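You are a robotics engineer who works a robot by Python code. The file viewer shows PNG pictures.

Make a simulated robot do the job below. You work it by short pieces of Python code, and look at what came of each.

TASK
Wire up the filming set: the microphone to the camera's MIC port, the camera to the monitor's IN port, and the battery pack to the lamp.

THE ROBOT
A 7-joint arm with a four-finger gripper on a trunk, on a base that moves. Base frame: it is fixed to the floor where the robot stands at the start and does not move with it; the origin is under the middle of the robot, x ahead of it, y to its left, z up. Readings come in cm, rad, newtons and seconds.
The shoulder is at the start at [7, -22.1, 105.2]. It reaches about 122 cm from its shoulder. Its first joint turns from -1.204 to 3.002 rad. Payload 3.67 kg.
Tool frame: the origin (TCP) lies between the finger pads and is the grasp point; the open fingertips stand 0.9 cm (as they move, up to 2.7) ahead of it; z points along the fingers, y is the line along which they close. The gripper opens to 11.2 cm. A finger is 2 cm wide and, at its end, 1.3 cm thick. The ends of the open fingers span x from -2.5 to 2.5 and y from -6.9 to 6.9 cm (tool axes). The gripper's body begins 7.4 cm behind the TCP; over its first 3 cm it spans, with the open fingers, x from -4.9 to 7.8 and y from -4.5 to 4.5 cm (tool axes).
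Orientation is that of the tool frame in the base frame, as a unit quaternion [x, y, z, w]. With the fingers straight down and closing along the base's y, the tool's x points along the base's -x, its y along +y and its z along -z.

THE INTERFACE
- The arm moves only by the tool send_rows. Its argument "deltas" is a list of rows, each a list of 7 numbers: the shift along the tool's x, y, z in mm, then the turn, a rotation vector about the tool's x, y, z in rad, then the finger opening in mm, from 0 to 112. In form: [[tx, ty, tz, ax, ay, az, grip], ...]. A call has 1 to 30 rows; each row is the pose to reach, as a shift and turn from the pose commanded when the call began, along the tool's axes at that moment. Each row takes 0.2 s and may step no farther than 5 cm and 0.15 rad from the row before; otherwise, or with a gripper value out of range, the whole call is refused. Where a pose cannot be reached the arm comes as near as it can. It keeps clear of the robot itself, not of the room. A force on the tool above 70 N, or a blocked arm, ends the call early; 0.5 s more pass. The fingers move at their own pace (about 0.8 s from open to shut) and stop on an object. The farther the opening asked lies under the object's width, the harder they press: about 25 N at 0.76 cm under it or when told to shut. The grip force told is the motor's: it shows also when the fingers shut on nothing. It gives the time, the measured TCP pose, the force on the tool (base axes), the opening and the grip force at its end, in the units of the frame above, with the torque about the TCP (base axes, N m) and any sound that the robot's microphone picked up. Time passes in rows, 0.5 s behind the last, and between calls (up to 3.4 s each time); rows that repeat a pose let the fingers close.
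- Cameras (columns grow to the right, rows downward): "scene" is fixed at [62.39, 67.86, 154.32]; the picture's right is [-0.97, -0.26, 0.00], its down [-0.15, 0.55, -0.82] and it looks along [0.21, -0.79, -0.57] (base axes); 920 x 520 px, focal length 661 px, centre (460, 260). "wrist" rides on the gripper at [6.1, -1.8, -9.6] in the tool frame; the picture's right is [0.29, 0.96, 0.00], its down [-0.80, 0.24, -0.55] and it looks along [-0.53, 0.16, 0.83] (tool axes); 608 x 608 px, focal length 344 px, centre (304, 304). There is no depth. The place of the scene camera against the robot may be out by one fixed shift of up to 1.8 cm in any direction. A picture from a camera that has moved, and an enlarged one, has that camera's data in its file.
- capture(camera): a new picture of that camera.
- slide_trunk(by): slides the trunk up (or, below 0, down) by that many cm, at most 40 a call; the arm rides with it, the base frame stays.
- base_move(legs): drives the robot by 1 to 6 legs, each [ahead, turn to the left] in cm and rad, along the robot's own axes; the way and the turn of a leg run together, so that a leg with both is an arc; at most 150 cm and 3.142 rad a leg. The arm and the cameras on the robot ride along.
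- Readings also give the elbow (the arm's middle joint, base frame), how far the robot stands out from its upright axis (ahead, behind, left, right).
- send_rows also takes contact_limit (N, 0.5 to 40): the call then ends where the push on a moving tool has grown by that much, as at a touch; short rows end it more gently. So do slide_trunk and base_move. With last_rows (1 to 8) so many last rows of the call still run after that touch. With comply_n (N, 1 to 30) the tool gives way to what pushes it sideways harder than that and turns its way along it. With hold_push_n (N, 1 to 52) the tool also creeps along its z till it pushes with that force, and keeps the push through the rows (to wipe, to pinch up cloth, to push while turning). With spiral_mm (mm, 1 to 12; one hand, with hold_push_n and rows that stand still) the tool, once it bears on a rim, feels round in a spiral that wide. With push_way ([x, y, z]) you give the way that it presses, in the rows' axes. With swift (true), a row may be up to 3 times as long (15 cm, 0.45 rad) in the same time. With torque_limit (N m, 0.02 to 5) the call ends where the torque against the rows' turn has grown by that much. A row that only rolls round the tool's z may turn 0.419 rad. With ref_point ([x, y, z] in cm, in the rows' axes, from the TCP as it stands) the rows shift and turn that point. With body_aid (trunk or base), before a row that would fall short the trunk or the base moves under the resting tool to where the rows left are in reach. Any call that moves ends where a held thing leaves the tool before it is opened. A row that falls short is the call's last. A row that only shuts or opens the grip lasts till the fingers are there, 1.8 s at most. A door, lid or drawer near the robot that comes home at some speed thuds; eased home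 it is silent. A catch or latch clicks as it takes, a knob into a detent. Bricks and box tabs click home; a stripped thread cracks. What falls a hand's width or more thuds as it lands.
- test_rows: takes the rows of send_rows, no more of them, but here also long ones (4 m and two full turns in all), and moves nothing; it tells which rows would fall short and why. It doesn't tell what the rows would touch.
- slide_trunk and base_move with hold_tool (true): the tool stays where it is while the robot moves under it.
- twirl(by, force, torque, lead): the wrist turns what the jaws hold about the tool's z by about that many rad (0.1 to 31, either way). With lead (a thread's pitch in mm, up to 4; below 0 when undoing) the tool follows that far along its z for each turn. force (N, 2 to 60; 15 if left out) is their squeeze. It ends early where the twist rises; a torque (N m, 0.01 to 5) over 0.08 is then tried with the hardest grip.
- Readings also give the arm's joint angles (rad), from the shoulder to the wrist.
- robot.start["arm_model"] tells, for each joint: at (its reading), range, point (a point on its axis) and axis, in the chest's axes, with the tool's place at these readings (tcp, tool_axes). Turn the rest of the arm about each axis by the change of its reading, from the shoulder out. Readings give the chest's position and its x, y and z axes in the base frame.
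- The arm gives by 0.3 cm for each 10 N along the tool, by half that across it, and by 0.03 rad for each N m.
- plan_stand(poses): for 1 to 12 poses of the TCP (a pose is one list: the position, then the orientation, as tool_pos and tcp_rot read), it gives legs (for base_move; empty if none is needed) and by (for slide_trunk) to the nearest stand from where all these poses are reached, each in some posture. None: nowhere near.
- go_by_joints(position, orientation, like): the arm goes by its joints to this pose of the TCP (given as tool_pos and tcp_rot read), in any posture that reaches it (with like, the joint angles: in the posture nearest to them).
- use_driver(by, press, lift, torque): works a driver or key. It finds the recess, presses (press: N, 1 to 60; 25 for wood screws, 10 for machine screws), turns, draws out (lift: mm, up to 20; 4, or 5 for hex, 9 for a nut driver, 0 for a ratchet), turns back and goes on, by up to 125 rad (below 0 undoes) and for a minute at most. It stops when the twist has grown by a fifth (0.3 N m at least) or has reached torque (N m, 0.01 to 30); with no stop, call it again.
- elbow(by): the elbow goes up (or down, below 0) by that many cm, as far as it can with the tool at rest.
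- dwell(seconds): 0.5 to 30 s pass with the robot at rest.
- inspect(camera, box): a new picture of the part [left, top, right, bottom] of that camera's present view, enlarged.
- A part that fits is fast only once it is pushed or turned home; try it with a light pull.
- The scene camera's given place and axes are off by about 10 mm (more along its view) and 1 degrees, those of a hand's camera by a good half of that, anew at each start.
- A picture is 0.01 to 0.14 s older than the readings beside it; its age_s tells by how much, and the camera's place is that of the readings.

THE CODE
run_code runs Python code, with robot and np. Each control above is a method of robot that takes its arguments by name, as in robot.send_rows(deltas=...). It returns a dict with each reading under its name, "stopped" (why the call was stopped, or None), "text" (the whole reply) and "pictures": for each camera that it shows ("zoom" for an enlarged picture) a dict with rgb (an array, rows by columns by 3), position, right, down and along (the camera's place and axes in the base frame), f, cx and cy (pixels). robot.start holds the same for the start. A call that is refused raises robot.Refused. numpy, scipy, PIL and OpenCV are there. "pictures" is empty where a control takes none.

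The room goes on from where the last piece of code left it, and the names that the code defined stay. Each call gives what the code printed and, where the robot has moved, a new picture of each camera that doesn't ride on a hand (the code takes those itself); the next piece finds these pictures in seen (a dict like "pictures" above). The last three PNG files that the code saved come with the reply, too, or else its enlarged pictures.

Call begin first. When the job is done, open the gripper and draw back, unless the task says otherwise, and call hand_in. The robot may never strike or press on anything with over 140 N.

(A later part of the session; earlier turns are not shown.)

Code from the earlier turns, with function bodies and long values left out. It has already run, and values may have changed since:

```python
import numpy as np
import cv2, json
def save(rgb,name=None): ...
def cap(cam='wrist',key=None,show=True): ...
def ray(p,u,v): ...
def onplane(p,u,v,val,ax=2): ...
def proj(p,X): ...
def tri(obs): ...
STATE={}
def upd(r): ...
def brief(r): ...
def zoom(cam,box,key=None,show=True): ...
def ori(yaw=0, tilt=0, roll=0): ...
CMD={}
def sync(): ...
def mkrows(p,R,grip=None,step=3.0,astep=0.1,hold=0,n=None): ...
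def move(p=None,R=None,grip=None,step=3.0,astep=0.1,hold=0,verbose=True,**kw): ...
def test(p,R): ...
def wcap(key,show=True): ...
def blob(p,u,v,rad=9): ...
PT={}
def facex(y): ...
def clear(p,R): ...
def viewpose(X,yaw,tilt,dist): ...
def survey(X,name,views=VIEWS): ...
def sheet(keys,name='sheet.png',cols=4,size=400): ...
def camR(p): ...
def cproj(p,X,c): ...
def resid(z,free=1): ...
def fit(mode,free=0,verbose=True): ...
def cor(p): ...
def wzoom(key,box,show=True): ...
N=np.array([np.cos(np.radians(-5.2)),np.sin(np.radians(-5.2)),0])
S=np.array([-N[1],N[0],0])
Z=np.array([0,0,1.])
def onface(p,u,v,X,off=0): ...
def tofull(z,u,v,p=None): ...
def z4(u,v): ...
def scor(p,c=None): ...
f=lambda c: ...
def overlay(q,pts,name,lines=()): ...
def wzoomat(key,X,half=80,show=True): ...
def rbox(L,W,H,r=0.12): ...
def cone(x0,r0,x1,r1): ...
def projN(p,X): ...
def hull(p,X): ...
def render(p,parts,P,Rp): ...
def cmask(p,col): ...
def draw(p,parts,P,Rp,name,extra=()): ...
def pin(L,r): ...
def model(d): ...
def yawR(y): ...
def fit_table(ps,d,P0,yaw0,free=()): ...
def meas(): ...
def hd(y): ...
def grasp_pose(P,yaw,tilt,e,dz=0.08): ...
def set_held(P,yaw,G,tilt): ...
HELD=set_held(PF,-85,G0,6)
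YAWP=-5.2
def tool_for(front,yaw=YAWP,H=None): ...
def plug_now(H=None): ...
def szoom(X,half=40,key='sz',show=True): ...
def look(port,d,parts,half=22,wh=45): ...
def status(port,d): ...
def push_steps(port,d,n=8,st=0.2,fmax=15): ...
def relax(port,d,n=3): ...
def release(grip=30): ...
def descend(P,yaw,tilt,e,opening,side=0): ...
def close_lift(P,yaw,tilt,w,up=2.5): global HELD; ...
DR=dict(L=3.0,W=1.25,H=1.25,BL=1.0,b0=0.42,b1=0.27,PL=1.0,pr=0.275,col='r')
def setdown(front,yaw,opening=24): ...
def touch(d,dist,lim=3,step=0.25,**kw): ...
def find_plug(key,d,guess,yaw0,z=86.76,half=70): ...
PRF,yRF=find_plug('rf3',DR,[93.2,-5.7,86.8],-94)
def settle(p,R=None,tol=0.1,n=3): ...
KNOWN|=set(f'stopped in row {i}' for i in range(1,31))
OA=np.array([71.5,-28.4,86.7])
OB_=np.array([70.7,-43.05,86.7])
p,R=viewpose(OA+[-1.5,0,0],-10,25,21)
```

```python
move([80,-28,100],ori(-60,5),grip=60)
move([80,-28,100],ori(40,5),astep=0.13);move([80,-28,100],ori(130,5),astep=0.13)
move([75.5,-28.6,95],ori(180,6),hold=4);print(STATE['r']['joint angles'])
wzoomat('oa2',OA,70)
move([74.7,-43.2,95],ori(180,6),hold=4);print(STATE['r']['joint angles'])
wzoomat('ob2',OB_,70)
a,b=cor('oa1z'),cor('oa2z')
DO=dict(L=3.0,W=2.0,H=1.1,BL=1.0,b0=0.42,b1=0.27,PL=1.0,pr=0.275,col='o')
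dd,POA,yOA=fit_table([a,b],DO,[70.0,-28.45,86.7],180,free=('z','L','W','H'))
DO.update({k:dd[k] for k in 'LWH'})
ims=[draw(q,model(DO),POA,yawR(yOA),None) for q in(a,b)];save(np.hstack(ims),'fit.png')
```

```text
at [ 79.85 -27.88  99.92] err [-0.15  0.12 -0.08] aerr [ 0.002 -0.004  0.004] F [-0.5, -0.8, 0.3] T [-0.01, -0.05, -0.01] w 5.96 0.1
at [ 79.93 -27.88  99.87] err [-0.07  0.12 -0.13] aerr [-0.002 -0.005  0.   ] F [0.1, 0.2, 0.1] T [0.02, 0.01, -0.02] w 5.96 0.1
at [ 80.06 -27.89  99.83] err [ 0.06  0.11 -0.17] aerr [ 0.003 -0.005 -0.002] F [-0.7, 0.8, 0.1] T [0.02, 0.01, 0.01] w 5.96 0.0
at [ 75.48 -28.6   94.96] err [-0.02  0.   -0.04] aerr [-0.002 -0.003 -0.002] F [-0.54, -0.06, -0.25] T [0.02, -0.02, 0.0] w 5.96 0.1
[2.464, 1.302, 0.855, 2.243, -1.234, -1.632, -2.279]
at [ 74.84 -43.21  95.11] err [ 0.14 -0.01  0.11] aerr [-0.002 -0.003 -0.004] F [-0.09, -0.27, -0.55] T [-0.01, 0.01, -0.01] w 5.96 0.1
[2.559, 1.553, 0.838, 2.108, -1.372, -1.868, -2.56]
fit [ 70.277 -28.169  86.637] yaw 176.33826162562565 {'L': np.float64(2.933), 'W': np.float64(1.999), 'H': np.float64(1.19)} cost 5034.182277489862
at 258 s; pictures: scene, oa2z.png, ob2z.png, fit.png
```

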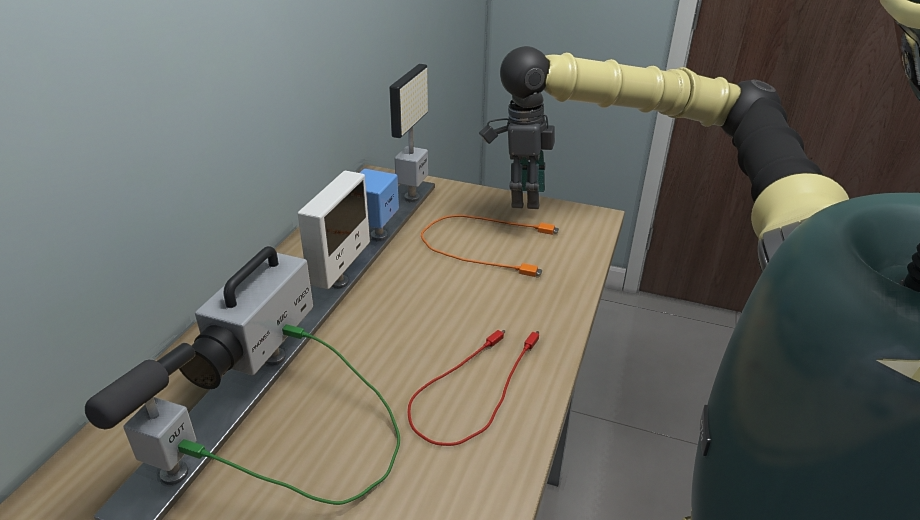

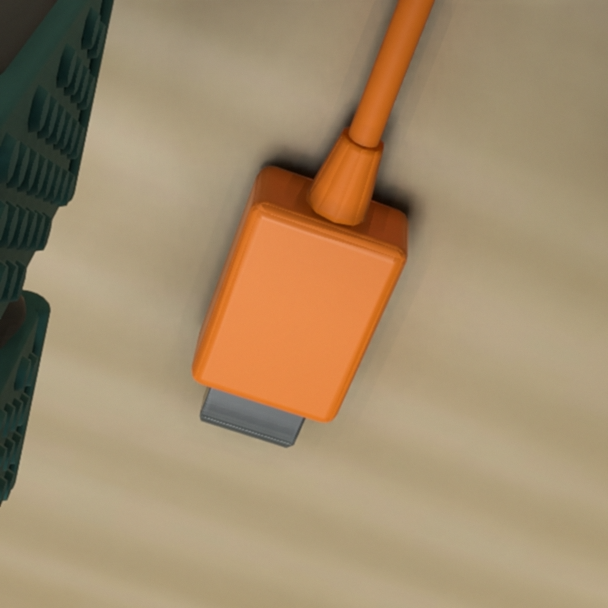

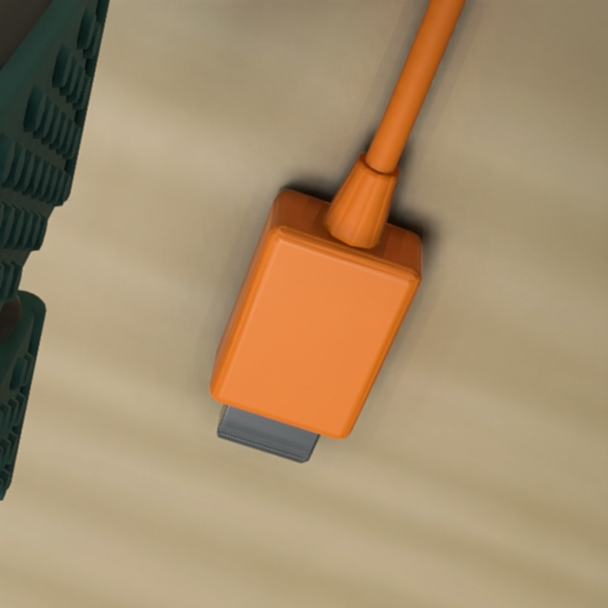

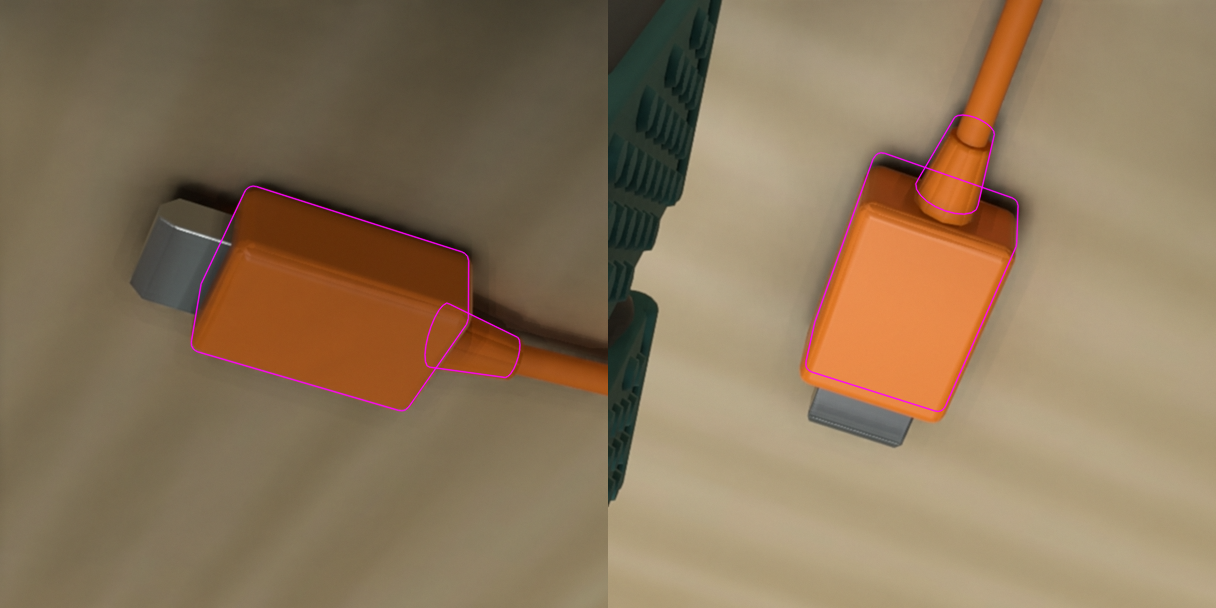

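```python
DO.update(L=2.98,W=2.0,H=1.2,PL=1.0)
SH=np.array([[x,y*s,z*t] for x,s,t in[(0,.7,.25),(0.8,.7,.25),(1.0,.62,.17)] for y in(-1,1) for z in(-1,1)])
OP=model(DO)+[SH]
move([75.3,-28.4,94],ori(177,7.5),grip=50,hold=4)
q=cor(wzoomat('oa3',OA,70,False))
_,POA,yOA=fit_table([q],DO,[70.15,-28.2,86.7],176.5)
draw(q,OP,POA,yawR(yOA),'fit.png')
pg,Rg=descend(POA,yOA,7.5,1.3,34)
wzoomat('oa4',POA,110);szoom(POA+[2,0,1],25);
```

```text
at [ 75.15 -28.32  93.84] err [-0.15  0.08 -0.16] aerr [ 0.003 -0.005  0.004] F [-0.05, 0.47, -0.15] T [0.03, 0.05, -0.01] w 4.96 0.1
fit [ 70.256 -28.077  86.7  ] yaw 176.18845724344703 {} cost 661.8125902534999
at [ 74.32 -28.34  90.96] err [-0.026  0.009 -0.052] aerr [-0.004 -0.005  0.001] F [0.17, 0.06, -0.09] T [-0.02, -0.03, 0.01] w 3.38 0.2
settled [ 74.32 -28.34  90.96] err [-0.045  0.028 -0.076] aerr [-0.004 -0.005  0.001]
touch: stopped in row 21: the force on the tool changed by as much as was asked; the commanded pose now lies on the row's line, as far along as the tool got | [ 74.39 -28.29  89.07] F [0.6, 0.2, 1.8] T [0.03, -0.03, -0.03] w 3.38 {}
rel to plan [0.079 0.069 0.044]
at 266 s; pictures: scene, fit.png, oa4z.png, p062.png
```

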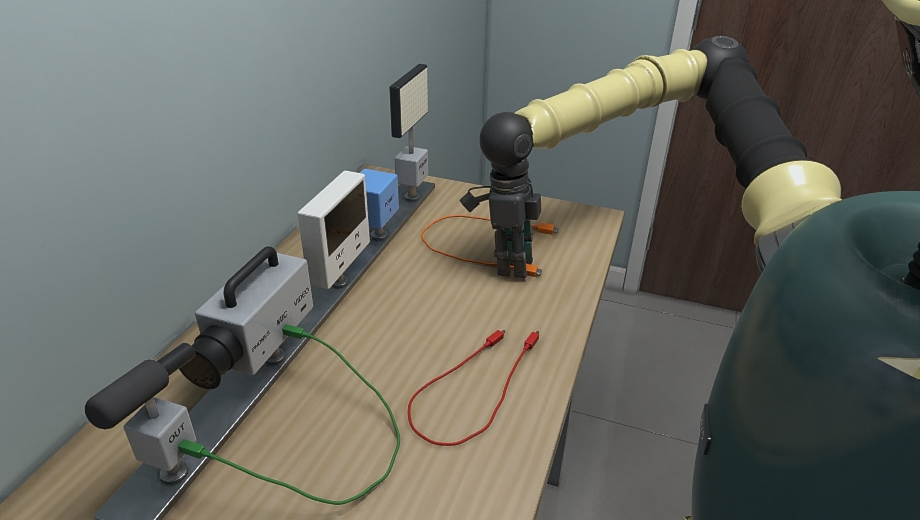

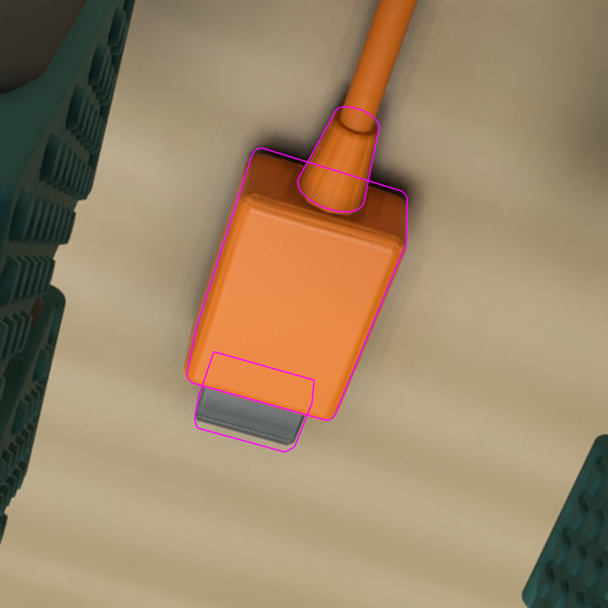

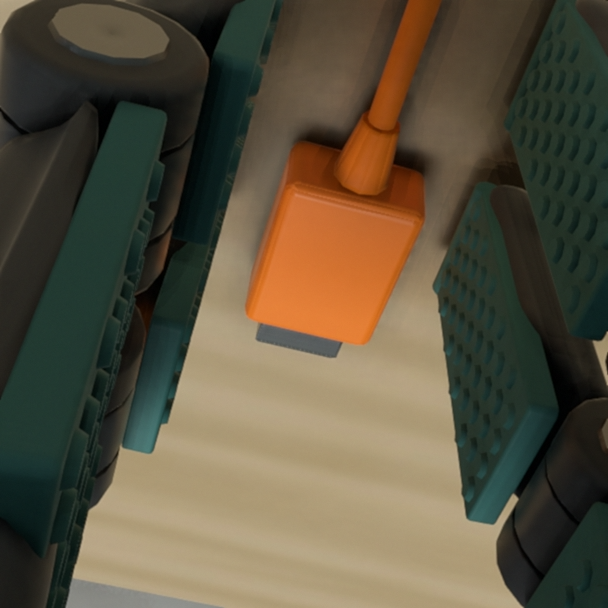

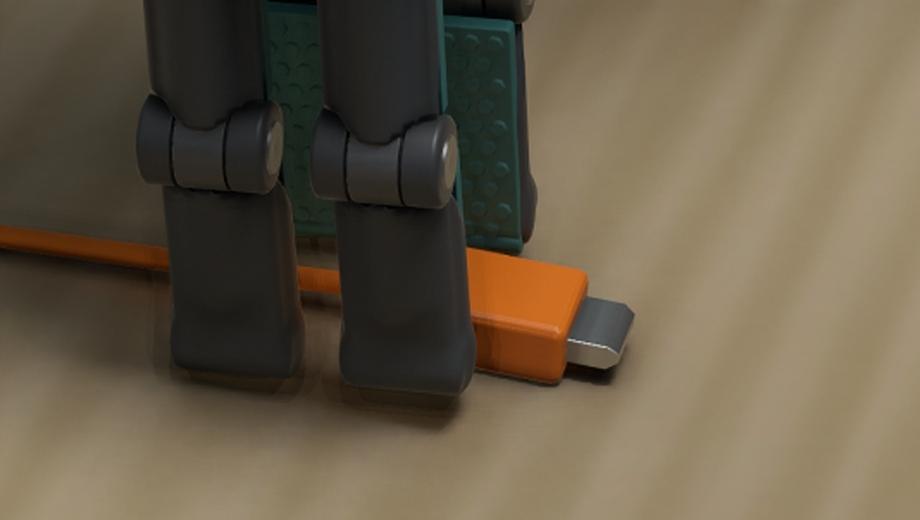

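```python
DO['PL']=0.9
SH=np.array([[x,y*s,z*t] for x,s,t in[(0,.7,.25),(0.72,.7,.25),(0.9,.62,.15)] for y in(-1,1) for z in(-1,1)]);OP=model(DO)+[SH]
close_lift(POA,yOA,7.5,20,3.0)
P,Rp=plug_now()
q=szoom(P+[2,0,1],25,show=False);draw(q,OP,P,Rp,'ov1.png')
w=cor(wzoomat('oa5',P+Rp.apply([-1,0,0]),70,False));draw(w,OP,P,Rp,'ov2.png');
```

```text
at [ 74.31 -28.38  89.09] err [ 0.009 -0.059 -0.01 ] aerr [-0.002 -0.005  0.   ] F [0.23, -0.04, -0.01] T [0.0, 0.0, -0.01] w 2.13 24.7
plug front in tool [-3.759  0.     2.88 ]
at [ 74.32 -28.23  92.01] err [ 0.019  0.091 -0.09 ] aerr [-0.003 -0.005 -0.002] F [-0.09, -0.1, -0.07] T [0.0, -0.01, 0.01] w 2.13 24.8
at 270 s; pictures: scene, ov1.png, ov2.png
```

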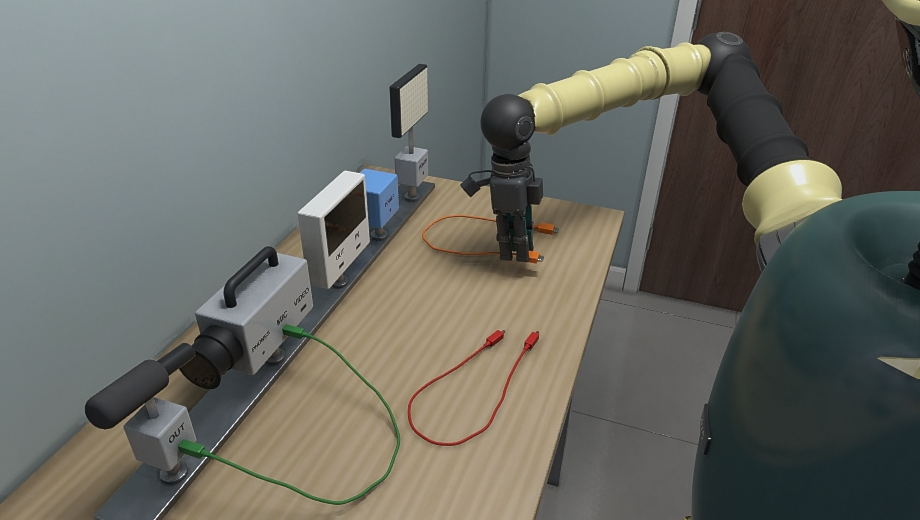

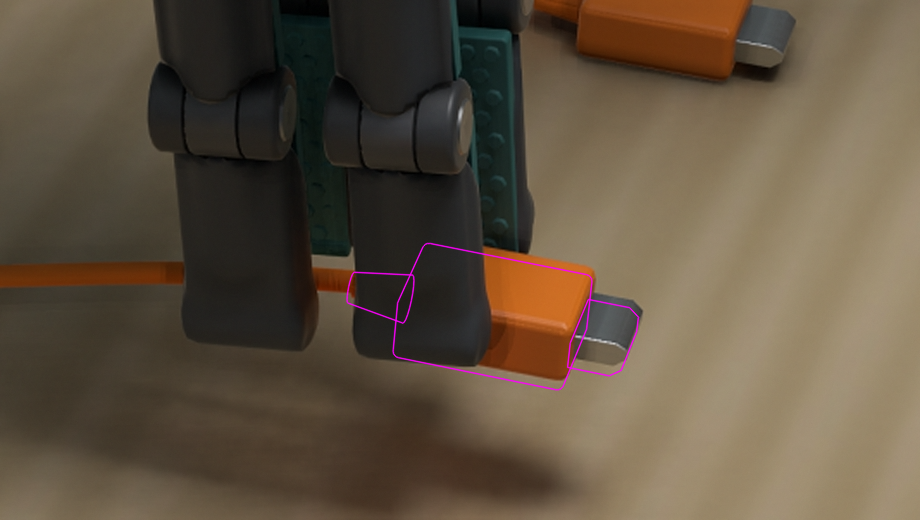

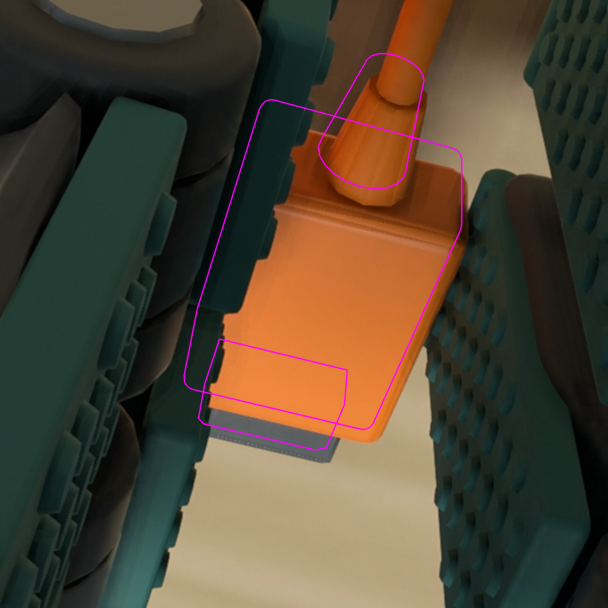

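```python
HELD['p']=HELD['p']+np.array([-0.08,0,-0.1])
def carry(front,yaw,**kw):
    p,R=tool_for(front,yaw);return move(p,R,step=1.5,astep=0.09,**kw)
carry([72,-27,95],170)
carry([77,-16,97],90)
cap('scene')
carry([88,-14,97],30)
carry(PT['IN']-N*7+Z*1,YAWP)
p,R=tool_for(PT['IN']-N*(0.9+3))
move(p,R,step=1.5,hold=3);settle(p,R);print(STATE['r']['joint angles'])
P,Rp=plug_now()
q=szoom(PT['IN']-N*3+Z*5,60,show=False);draw(q,OP,P,Rp,'ov1.png',[PT['IN']])
w=cor(wzoomat('i3',PT['IN']-N*3,80,False));draw(w,OP,P,Rp,'ov2.png',[PT['IN']]);
```

```text
at [ 76.34 -27.54  97.19] err [ 0.234  0.184 -0.066] aerr [ 0.    -0.002 -0.   ] F [-0.5, -0.1, -0.7] T [-0.01, 0.02, 0.0] w 2.13 25.0
at [ 77.08 -20.13  99.25] err [ 0.08   0.039 -0.006] aerr [-0.002 -0.007  0.001] F [-0.4, 0.2, 0.4] T [-0.01, 0.02, -0.02] w 2.13 24.8
at [ 84.42 -16.09  99.19] err [ 0.03  -0.006 -0.066] aerr [-0.001 -0.004  0.006] F [0.1, -0.3, -0.2] T [0.02, 0.0, 0.0] w 2.13 24.8
at [ 88.51 -16.23  96.81] err [ 0.152  0.168 -0.049] aerr [-0.002 -0.003  0.002] F [0.1, 0.1, -0.3] T [0.02, 0.05, 0.01] w 2.13 25.1
at [ 91.59 -16.48  95.88] err [0.145 0.199 0.021] aerr [-0.001 -0.005  0.005] F [0.0, 0.2, -0.3] T [0.0, 0.0, 0.0] w 2.13 24.4
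settled [ 91.44 -16.77  95.98] err [-0.003 -0.077  0.089] aerr [-0.003  0.007 -0.006]
[2.529, 0.761, 0.609, 2.04, -1.162, -1.089, 0.986]
at 281 s; pictures: scene, p065.png, ov1.png, ov2.png
```

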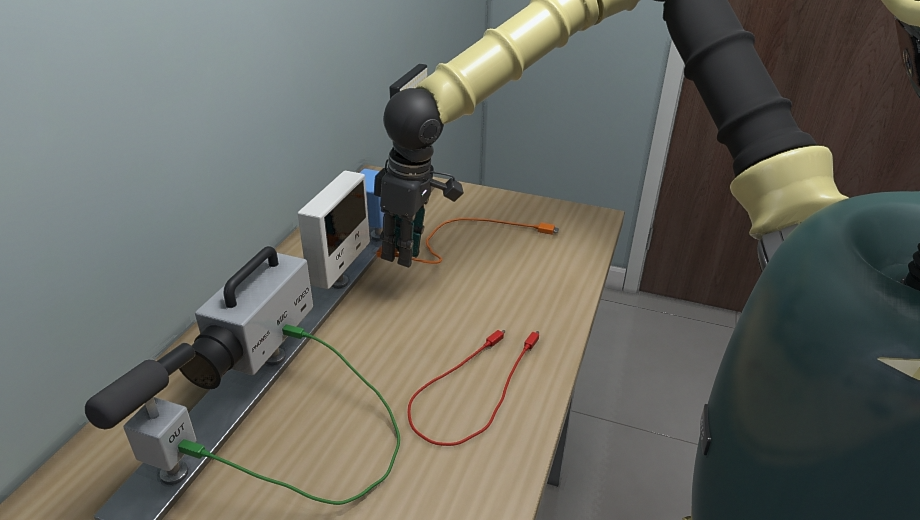

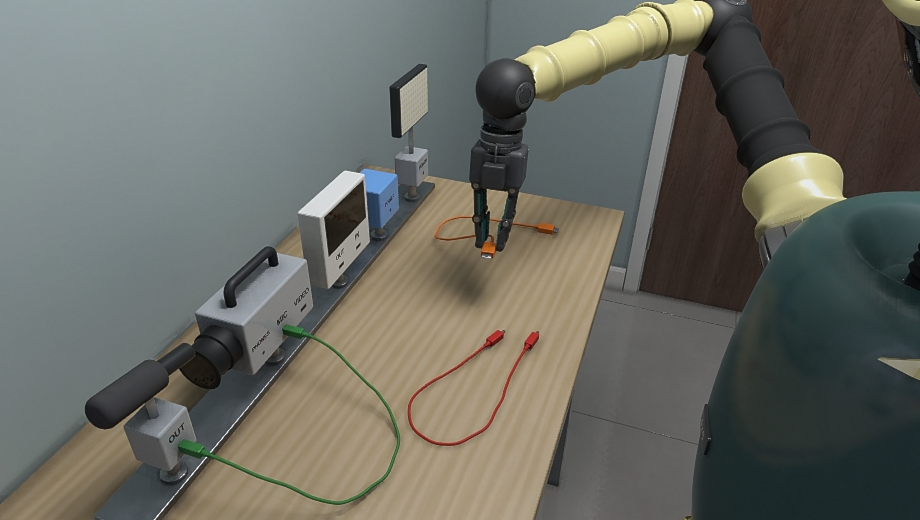

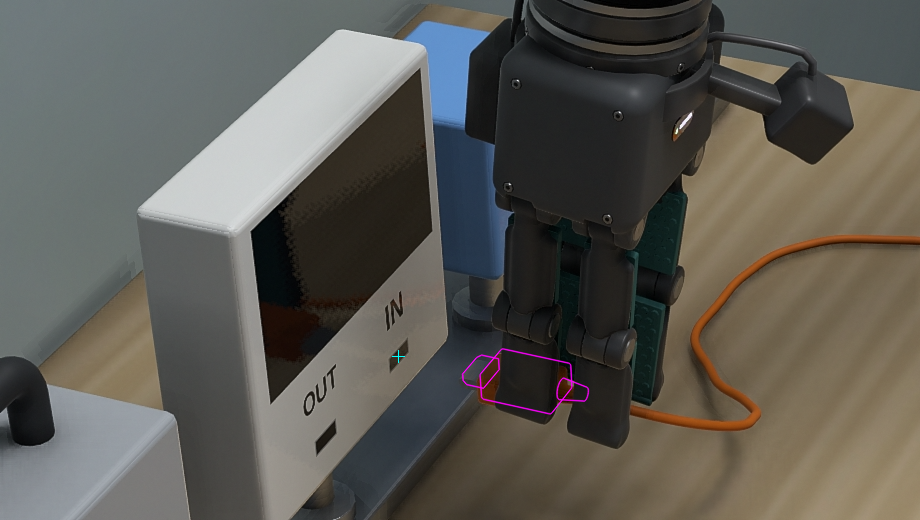

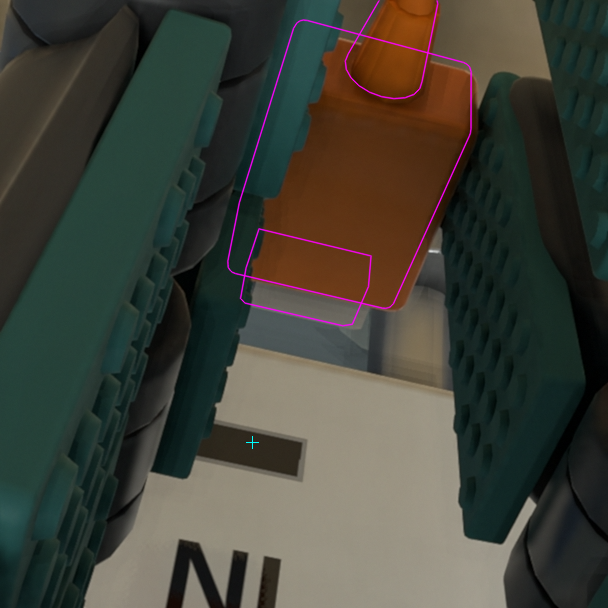

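```python
def port_rect(port,w=0.74,h=0.28): return np.array([PT[port]+S*a*w+Z*b*h for a,b in[(-1,-1),(1,-1),(1,1),(-1,1)]])
move(CMD['p']+N*2.5,step=0.5,hold=2,contact_limit=4);settle(p+N*2.5,R)
q,w=look('IN',DO,OP,22,50)
print('port corners scene',projN(q,port_rect('IN')),'wrist',projN(w,port_rect('IN')))
P,Rp=plug_now();T=P+Rp.apply(SH[-4:]);print('tip corners scene',projN(q,T),'wrist',projN(w,T))
for nm,c in(('scene',q),('wrist',w)):print(nm,[np.round(proj(c,PT['IN']+d)-proj(c,PT['IN'])) for d in(N,S,Z)])
```

```text
at [ 94.08 -16.97  95.9 ] err [ 0.149  0.013 -0.048] aerr [-0.004  0.002 -0.001] F [0.11, 0.08, -0.51] T [-0.01, -0.01, 0.0] w 2.13 25.1
settled [ 94.08 -16.97  95.9 ] err [ 0.027 -0.075  0.039] aerr [-0.003  0.007 -0.006]
model tip rel port (N,S,Z) -0.48105282338660815 -0.11063455703435052 0.005765836040083627
port corners scene [[429.045 240.95 ]
 [382.062 293.95 ]
 [379.417 261.021]
 [426.561 208.213]] wrist [[202.514 336.535]
 [382.285 377.946]
 [377.133 432.437]
 [192.531 390.679]]
tip corners scene [[458.724 239.936]
 [457.276 222.402]
 [419.184 284.534]
 [417.663 266.915]] wrist [[214.198 309.947]
 [209.046 339.152]
 [368.595 345.987]
 [365.684 375.349]]
scene [array([-63., -14.]), array([-32.,  36.]), array([ -5., -59.])]
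wrist [array([-29.,  77.]), array([122.,  28.]), array([-14., 102.])]
at 283 s; pictures: scene, look_scene.png, look_wrist.png
```

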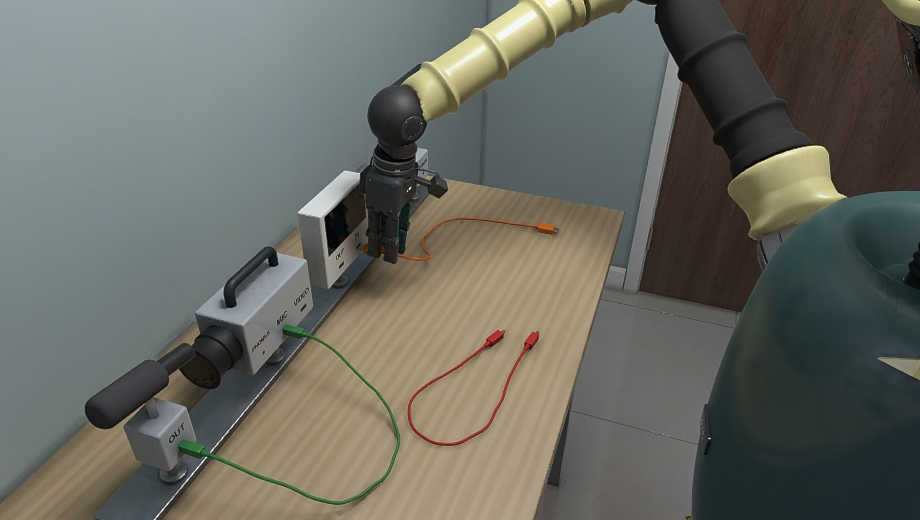

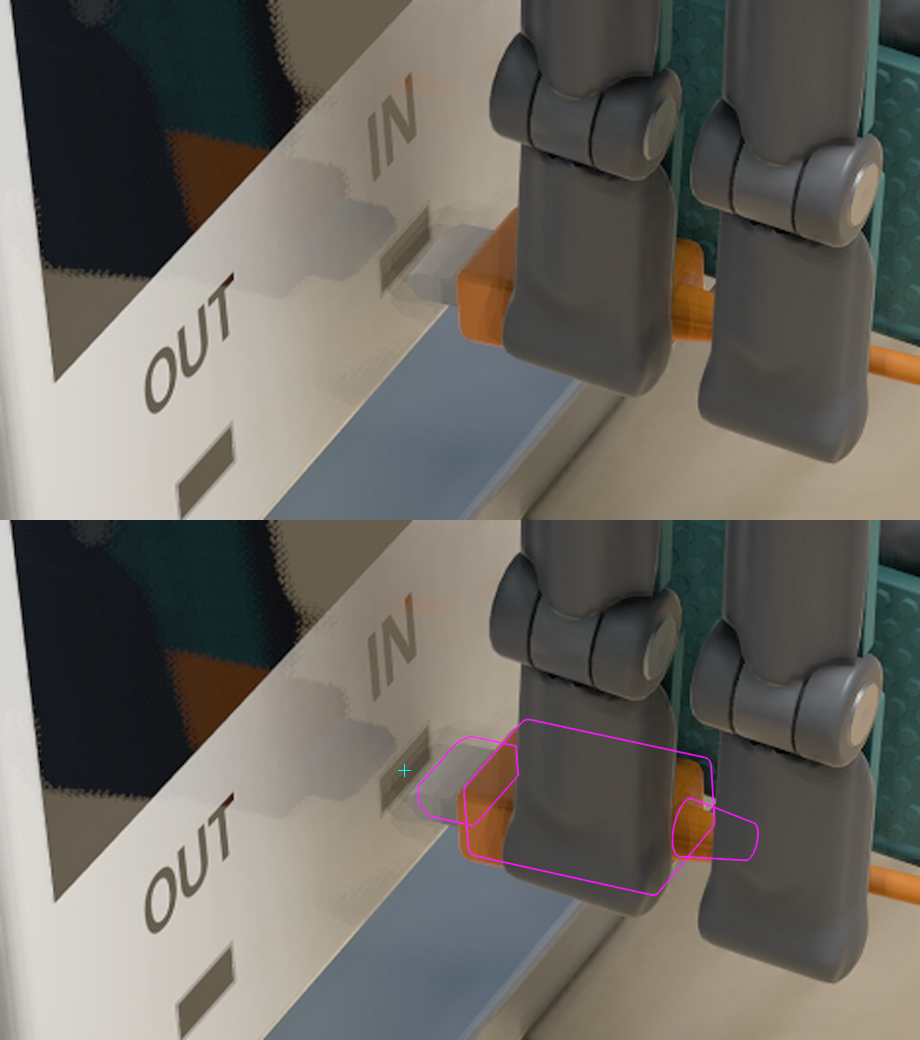

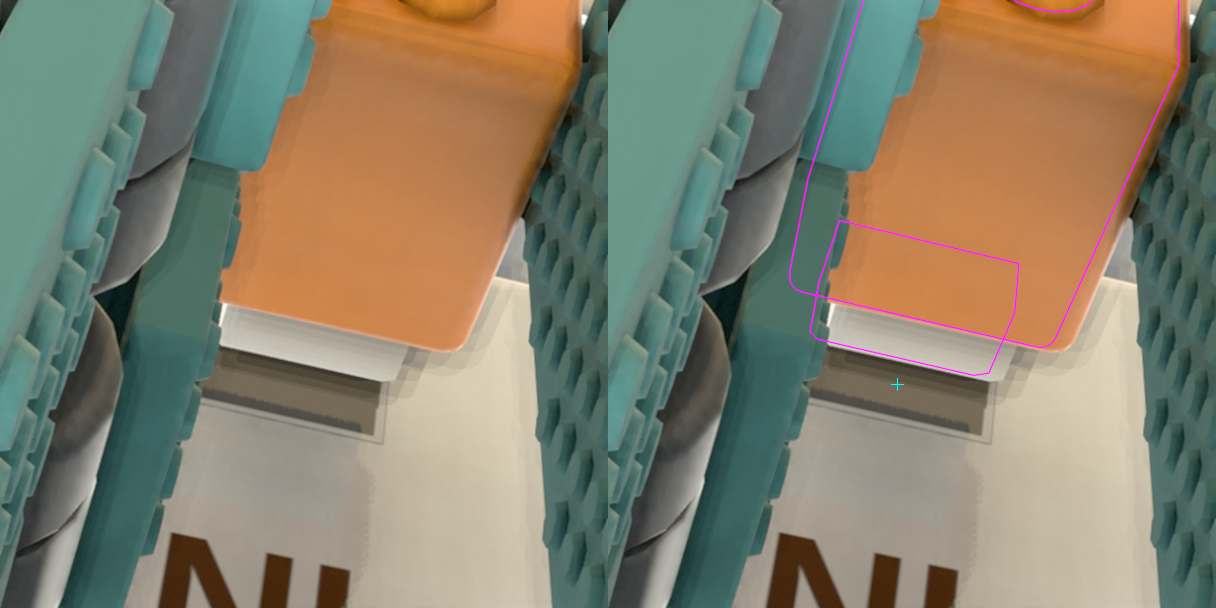

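```python
HELD['p']=HELD['p']+np.array([-0.05,0.06,0])
move(CMD['p']+Z*0.04,hold=1,verbose=False)
r=touch(N,1.1,4,0.06)
r=upd(robot.dwell(seconds=0.5));dep,F=status('IN',DO)
q,w=look('IN',DO,OP,22,50)
```

```text
touch: stopped in row 13: the force on the tool changed by as much as was asked; the commanded pose now lies on the row's line, as far along as the tool got | [ 94.53 -17.08  95.83] F [0.3, -1.5, 1.7] T [-0.08, -0.03, -0.09] w 2.13 {}
depth 0.16 S -0.10 Z 0.02 | F n 0.4 s -1.6 z 0.1 | T [-0.02, 0.0, -0.11] w 2.13 {}
model tip rel port (N,S,Z) 0.16169688374152724 -0.09618242565324563 0.015977235944973245
at 287 s; pictures: scene, look_scene.png, look_wrist.png
```

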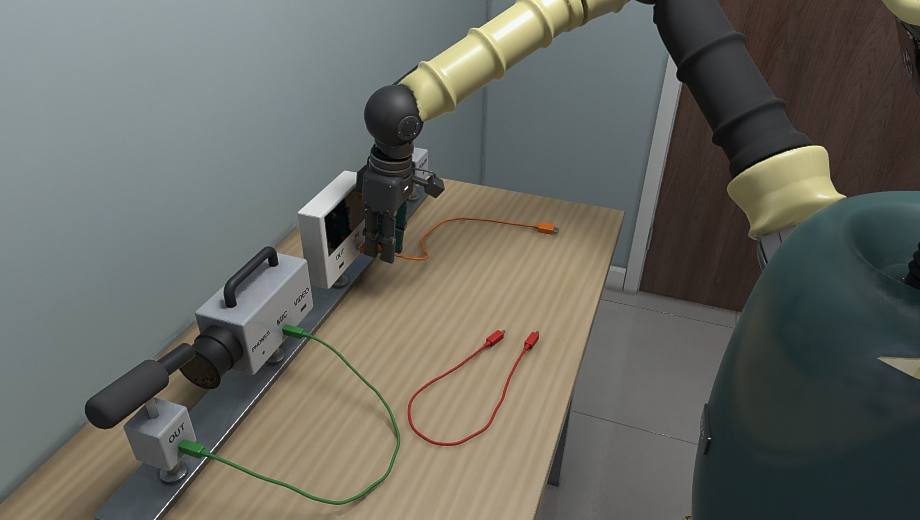

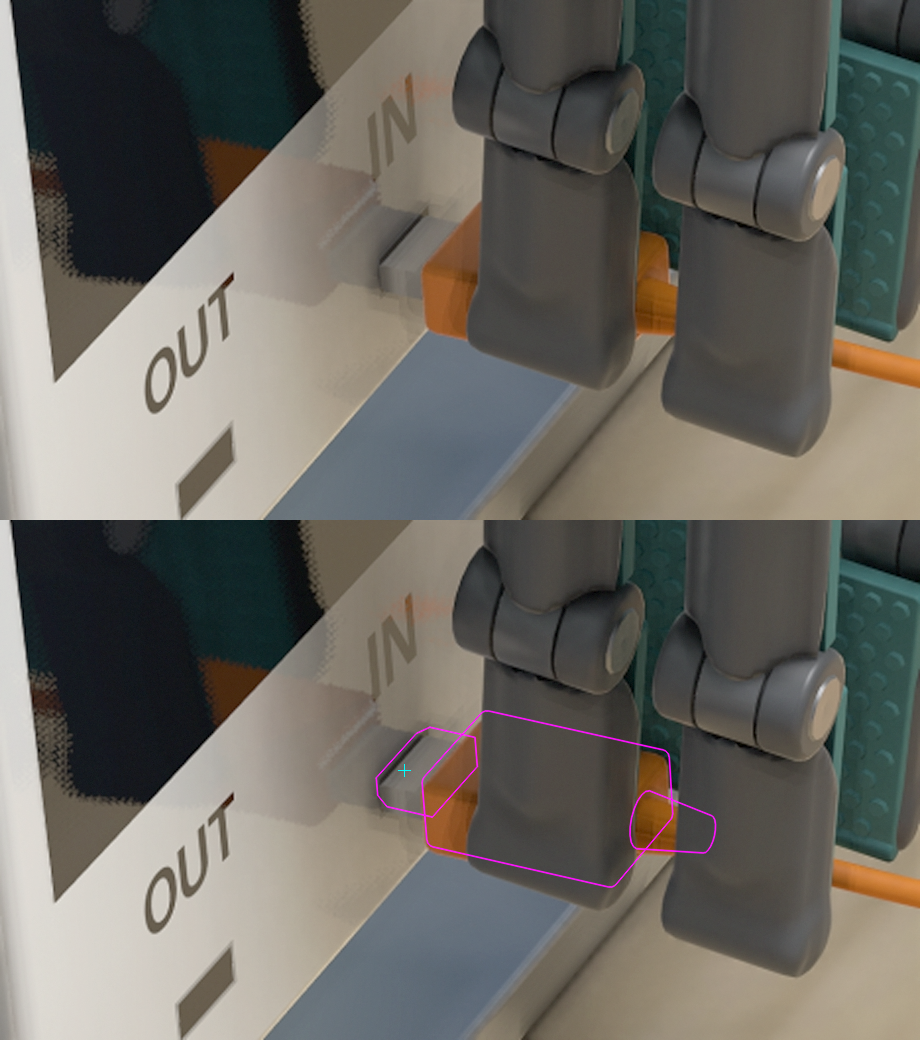

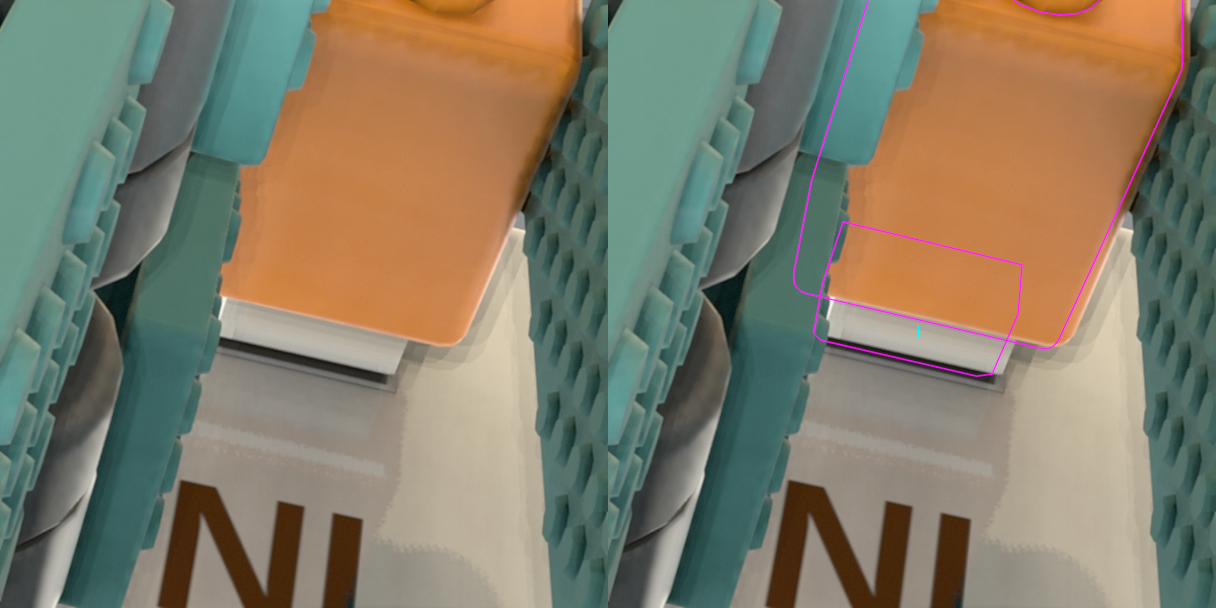

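```python
def push_steps(port,d,n=8,st=0.18,fmax=16):
    F=np.zeros(3);snap=False
    r=STATE['r'];Fw=np.array(r.get('mean force',r['wrist_force']));F=np.array([Fw@N,Fw@S,Fw[2]])
    for i in range(n):
        dv=N*st+np.clip(F[1]*0.015,-.05,.05)*S+np.clip(F[2]*0.015,-.05,.05)*Z
        rows=mkrows(CMD['p']+dv,CMD['R'],n=2);rows+=[rows[-1]]*3
        r=upd(robot.send_rows(deltas=rows));CMD['p']=CMD['p']+dv
        dep,F=status(port,d)
        snap|=('heard' in r)
        if r['stopped']:print(r['stopped']);sync();break
        if r['torque'][1]<-0.12: print('torque reversed');break
        if -F[0]>fmax or np.abs(F[1:]).max()>8:break
    return snap
print(push_steps('IN',DO,9,0.18,16))
q,w=look('IN',DO,OP,22,50);szoom(PT['IN']-N*1+Z*9,40);
```

```text
depth 0.27 S -0.03 Z 0.08 | F n -2.9 s 0.8 z 1.1 | T [0.0, 0.02, 0.04] w 2.13 {}
depth 0.28 S -0.06 Z 0.03 | F n -5.7 s -0.5 z 0.4 | T [-0.02, 0.09, -0.05] w 2.13 {}
depth 0.46 S -0.05 Z 0.12 | F n -6.4 s 0.4 z -0.8 | T [0.0, 0.22, 0.0] w 2.13 {}
depth 0.51 S -0.04 Z 0.08 | F n -9.4 s -0.6 z -1.1 | T [0.01, 0.29, -0.03] w 2.13 {}
depth 0.60 S -0.12 Z -0.03 | F n -11.8 s 0.3 z -0.7 | T [0.04, 0.32, 0.01] w 2.13 {}
depth 0.79 S -0.06 Z 0.02 | F n -9.3 s -1.8 z 1.4 | T [0.01, 0.17, -0.09] w 2.13 {'heard': 'snap'}
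depth 0.88 S -0.00 Z 0.04 | F n -10.2 s -2.5 z 3.2 | T [-0.07, 0.1, -0.13] w 2.13 {}
depth 0.94 S 0.04 Z -0.02 | F n -18.5 s -2.3 z 2.2 | T [-0.02, 0.32, -0.05] w 2.13 {}
True
model tip rel port (N,S,Z) 0.942716333674673 0.04406779478714386 -0.01751329791198941
at 296 s; pictures: scene, look_scene.png, look_wrist.png, p074.png
```

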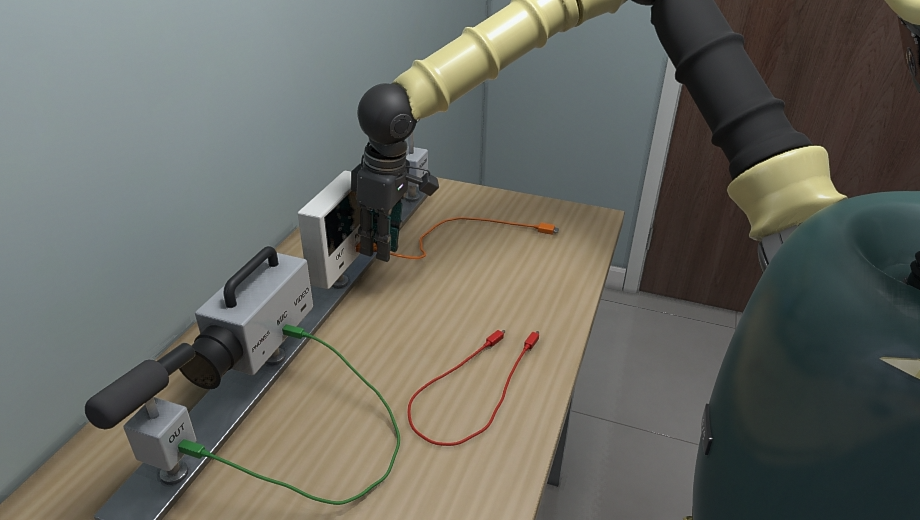

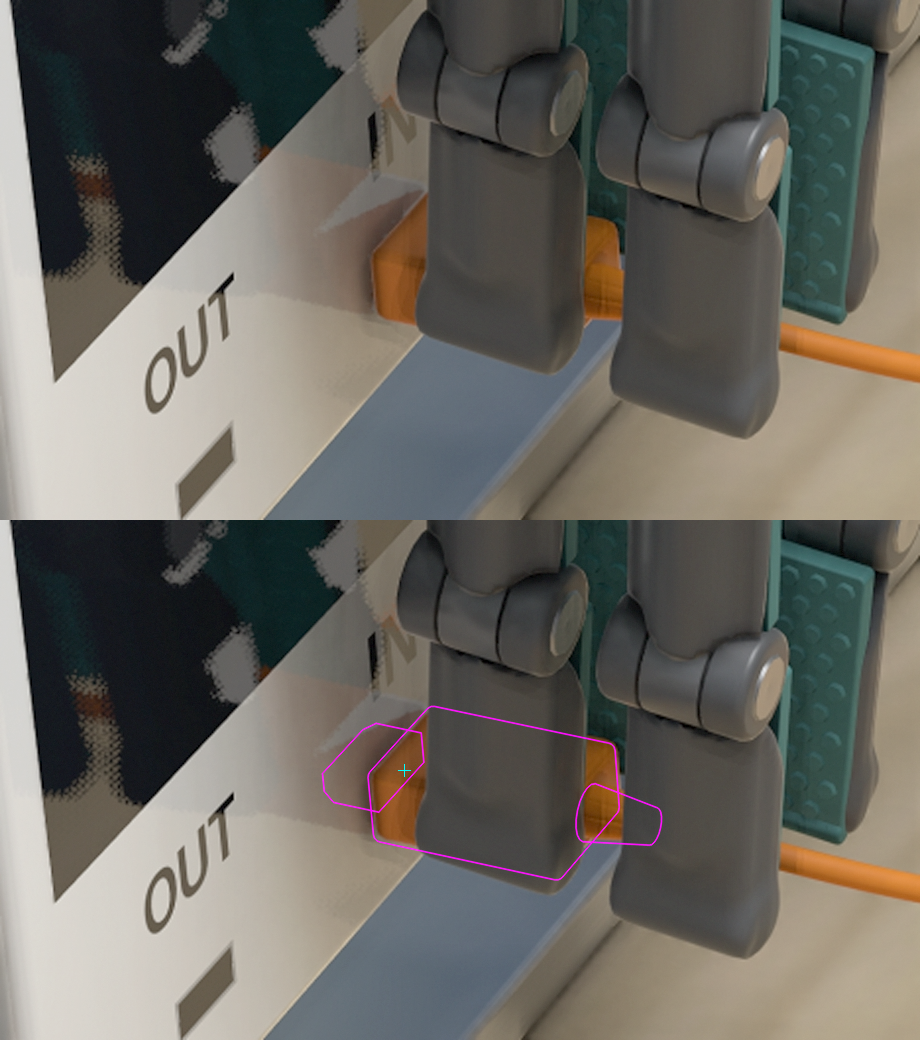

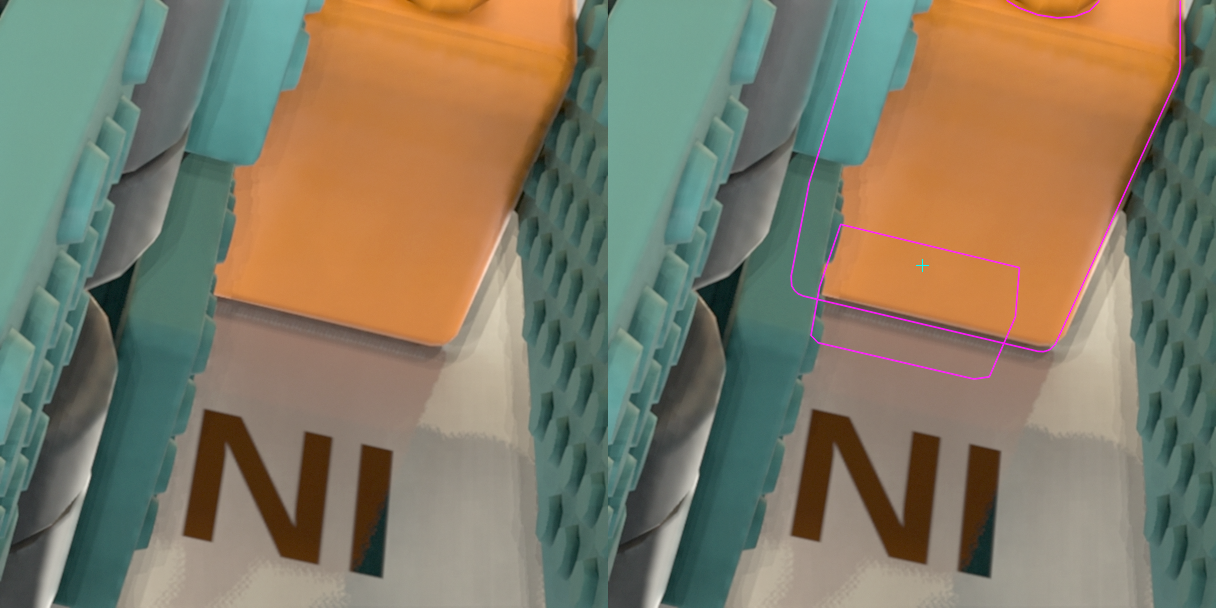

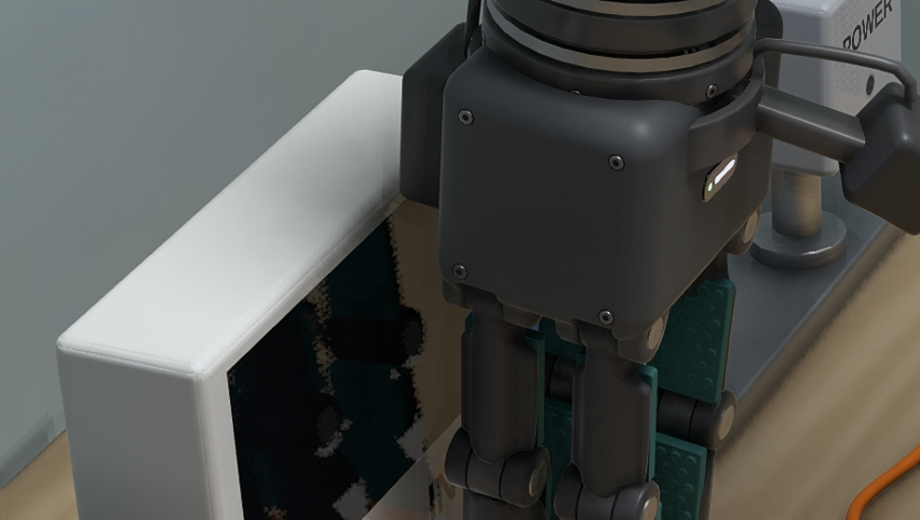

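```python
relax('IN',DO,3);release(38)
move(CMD['p']-N*4+Z*2,grip=60,hold=2)
wzoomat('wz',PT['IN']-N*1.5,60)
move([80,-32,103],ori(60,5),astep=0.13);move([78,-40,100],ori(150,5),astep=0.13)
move([74.5,-43,94],ori(176,4),grip=50,hold=4);print(STATE['r']['joint angles'])
q=cor(wzoomat('ob3',OB_,70,False))
_,POB,yOB=fit_table([q],DO,[69.3,-42.8,86.75],176)
draw(q,OP,POB,yawR(yOB),'fit.png');
```

```text
depth 0.93 S 0.04 Z 0.06 | F n -7.7 s -1.7 z 1.8 | T [-0.01, 0.12, -0.05] w 2.13 {}
depth 0.93 S 0.06 Z 0.06 | F n -0.9 s -1.3 z -1.3 | T [-0.02, 0.1, -0.02] w 2.13 {}
at [ 95.22 -17.09  95.94] err [-0.079  0.196 -0.151] aerr [-0.    -0.001 -0.001] F [0.18, -0.28, -0.47] T [0.02, 0.0, 0.0] w 3.77 0.1
at [ 90.56 -16.79 101.5 ] err [-0.257  0.088 -0.091] aerr [-0.    -0.001 -0.001] F [-0.6, 0.48, 0.68] T [-0.01, 0.05, 0.02] w 3.77 0.1
at [ 86.75 -16.51 103.41] err [-0.084  0.005 -0.181] aerr [-0.    -0.003 -0.001] F [-0.44, -0.13, 0.3] T [0.03, 0.0, -0.06] w 6.0 0.1
at [ 79.99 -31.9  102.86] err [-0.01  0.1  -0.14] aerr [0.004 0.002 0.004] F [0.8, -0.3, 0.3] T [-0.01, -0.01, -0.04] w 6.0 0.0
at [ 77.88 -39.85 100.08] err [-0.12  0.15  0.08] aerr [ 0.005 -0.004 -0.003] F [-0.3, 0.9, 0.3] T [-0.03, -0.03, 0.01] w 6.0 0.0
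at [ 74.48 -42.87  93.85] err [-0.02  0.13 -0.15] aerr [-0.003 -0.006 -0.   ] F [0.07, 0.05, -0.51] T [0.0, -0.02, -0.01] w 4.99 0.1
[2.641, 1.587, 0.752, 2.142, -1.407, -1.843, -2.489]
fit [ 69.213 -43.08   86.75 ] yaw 175.9914998317796 {} cost 812.120818281034
at 311 s; pictures: scene, wzz.png, fit.png
```

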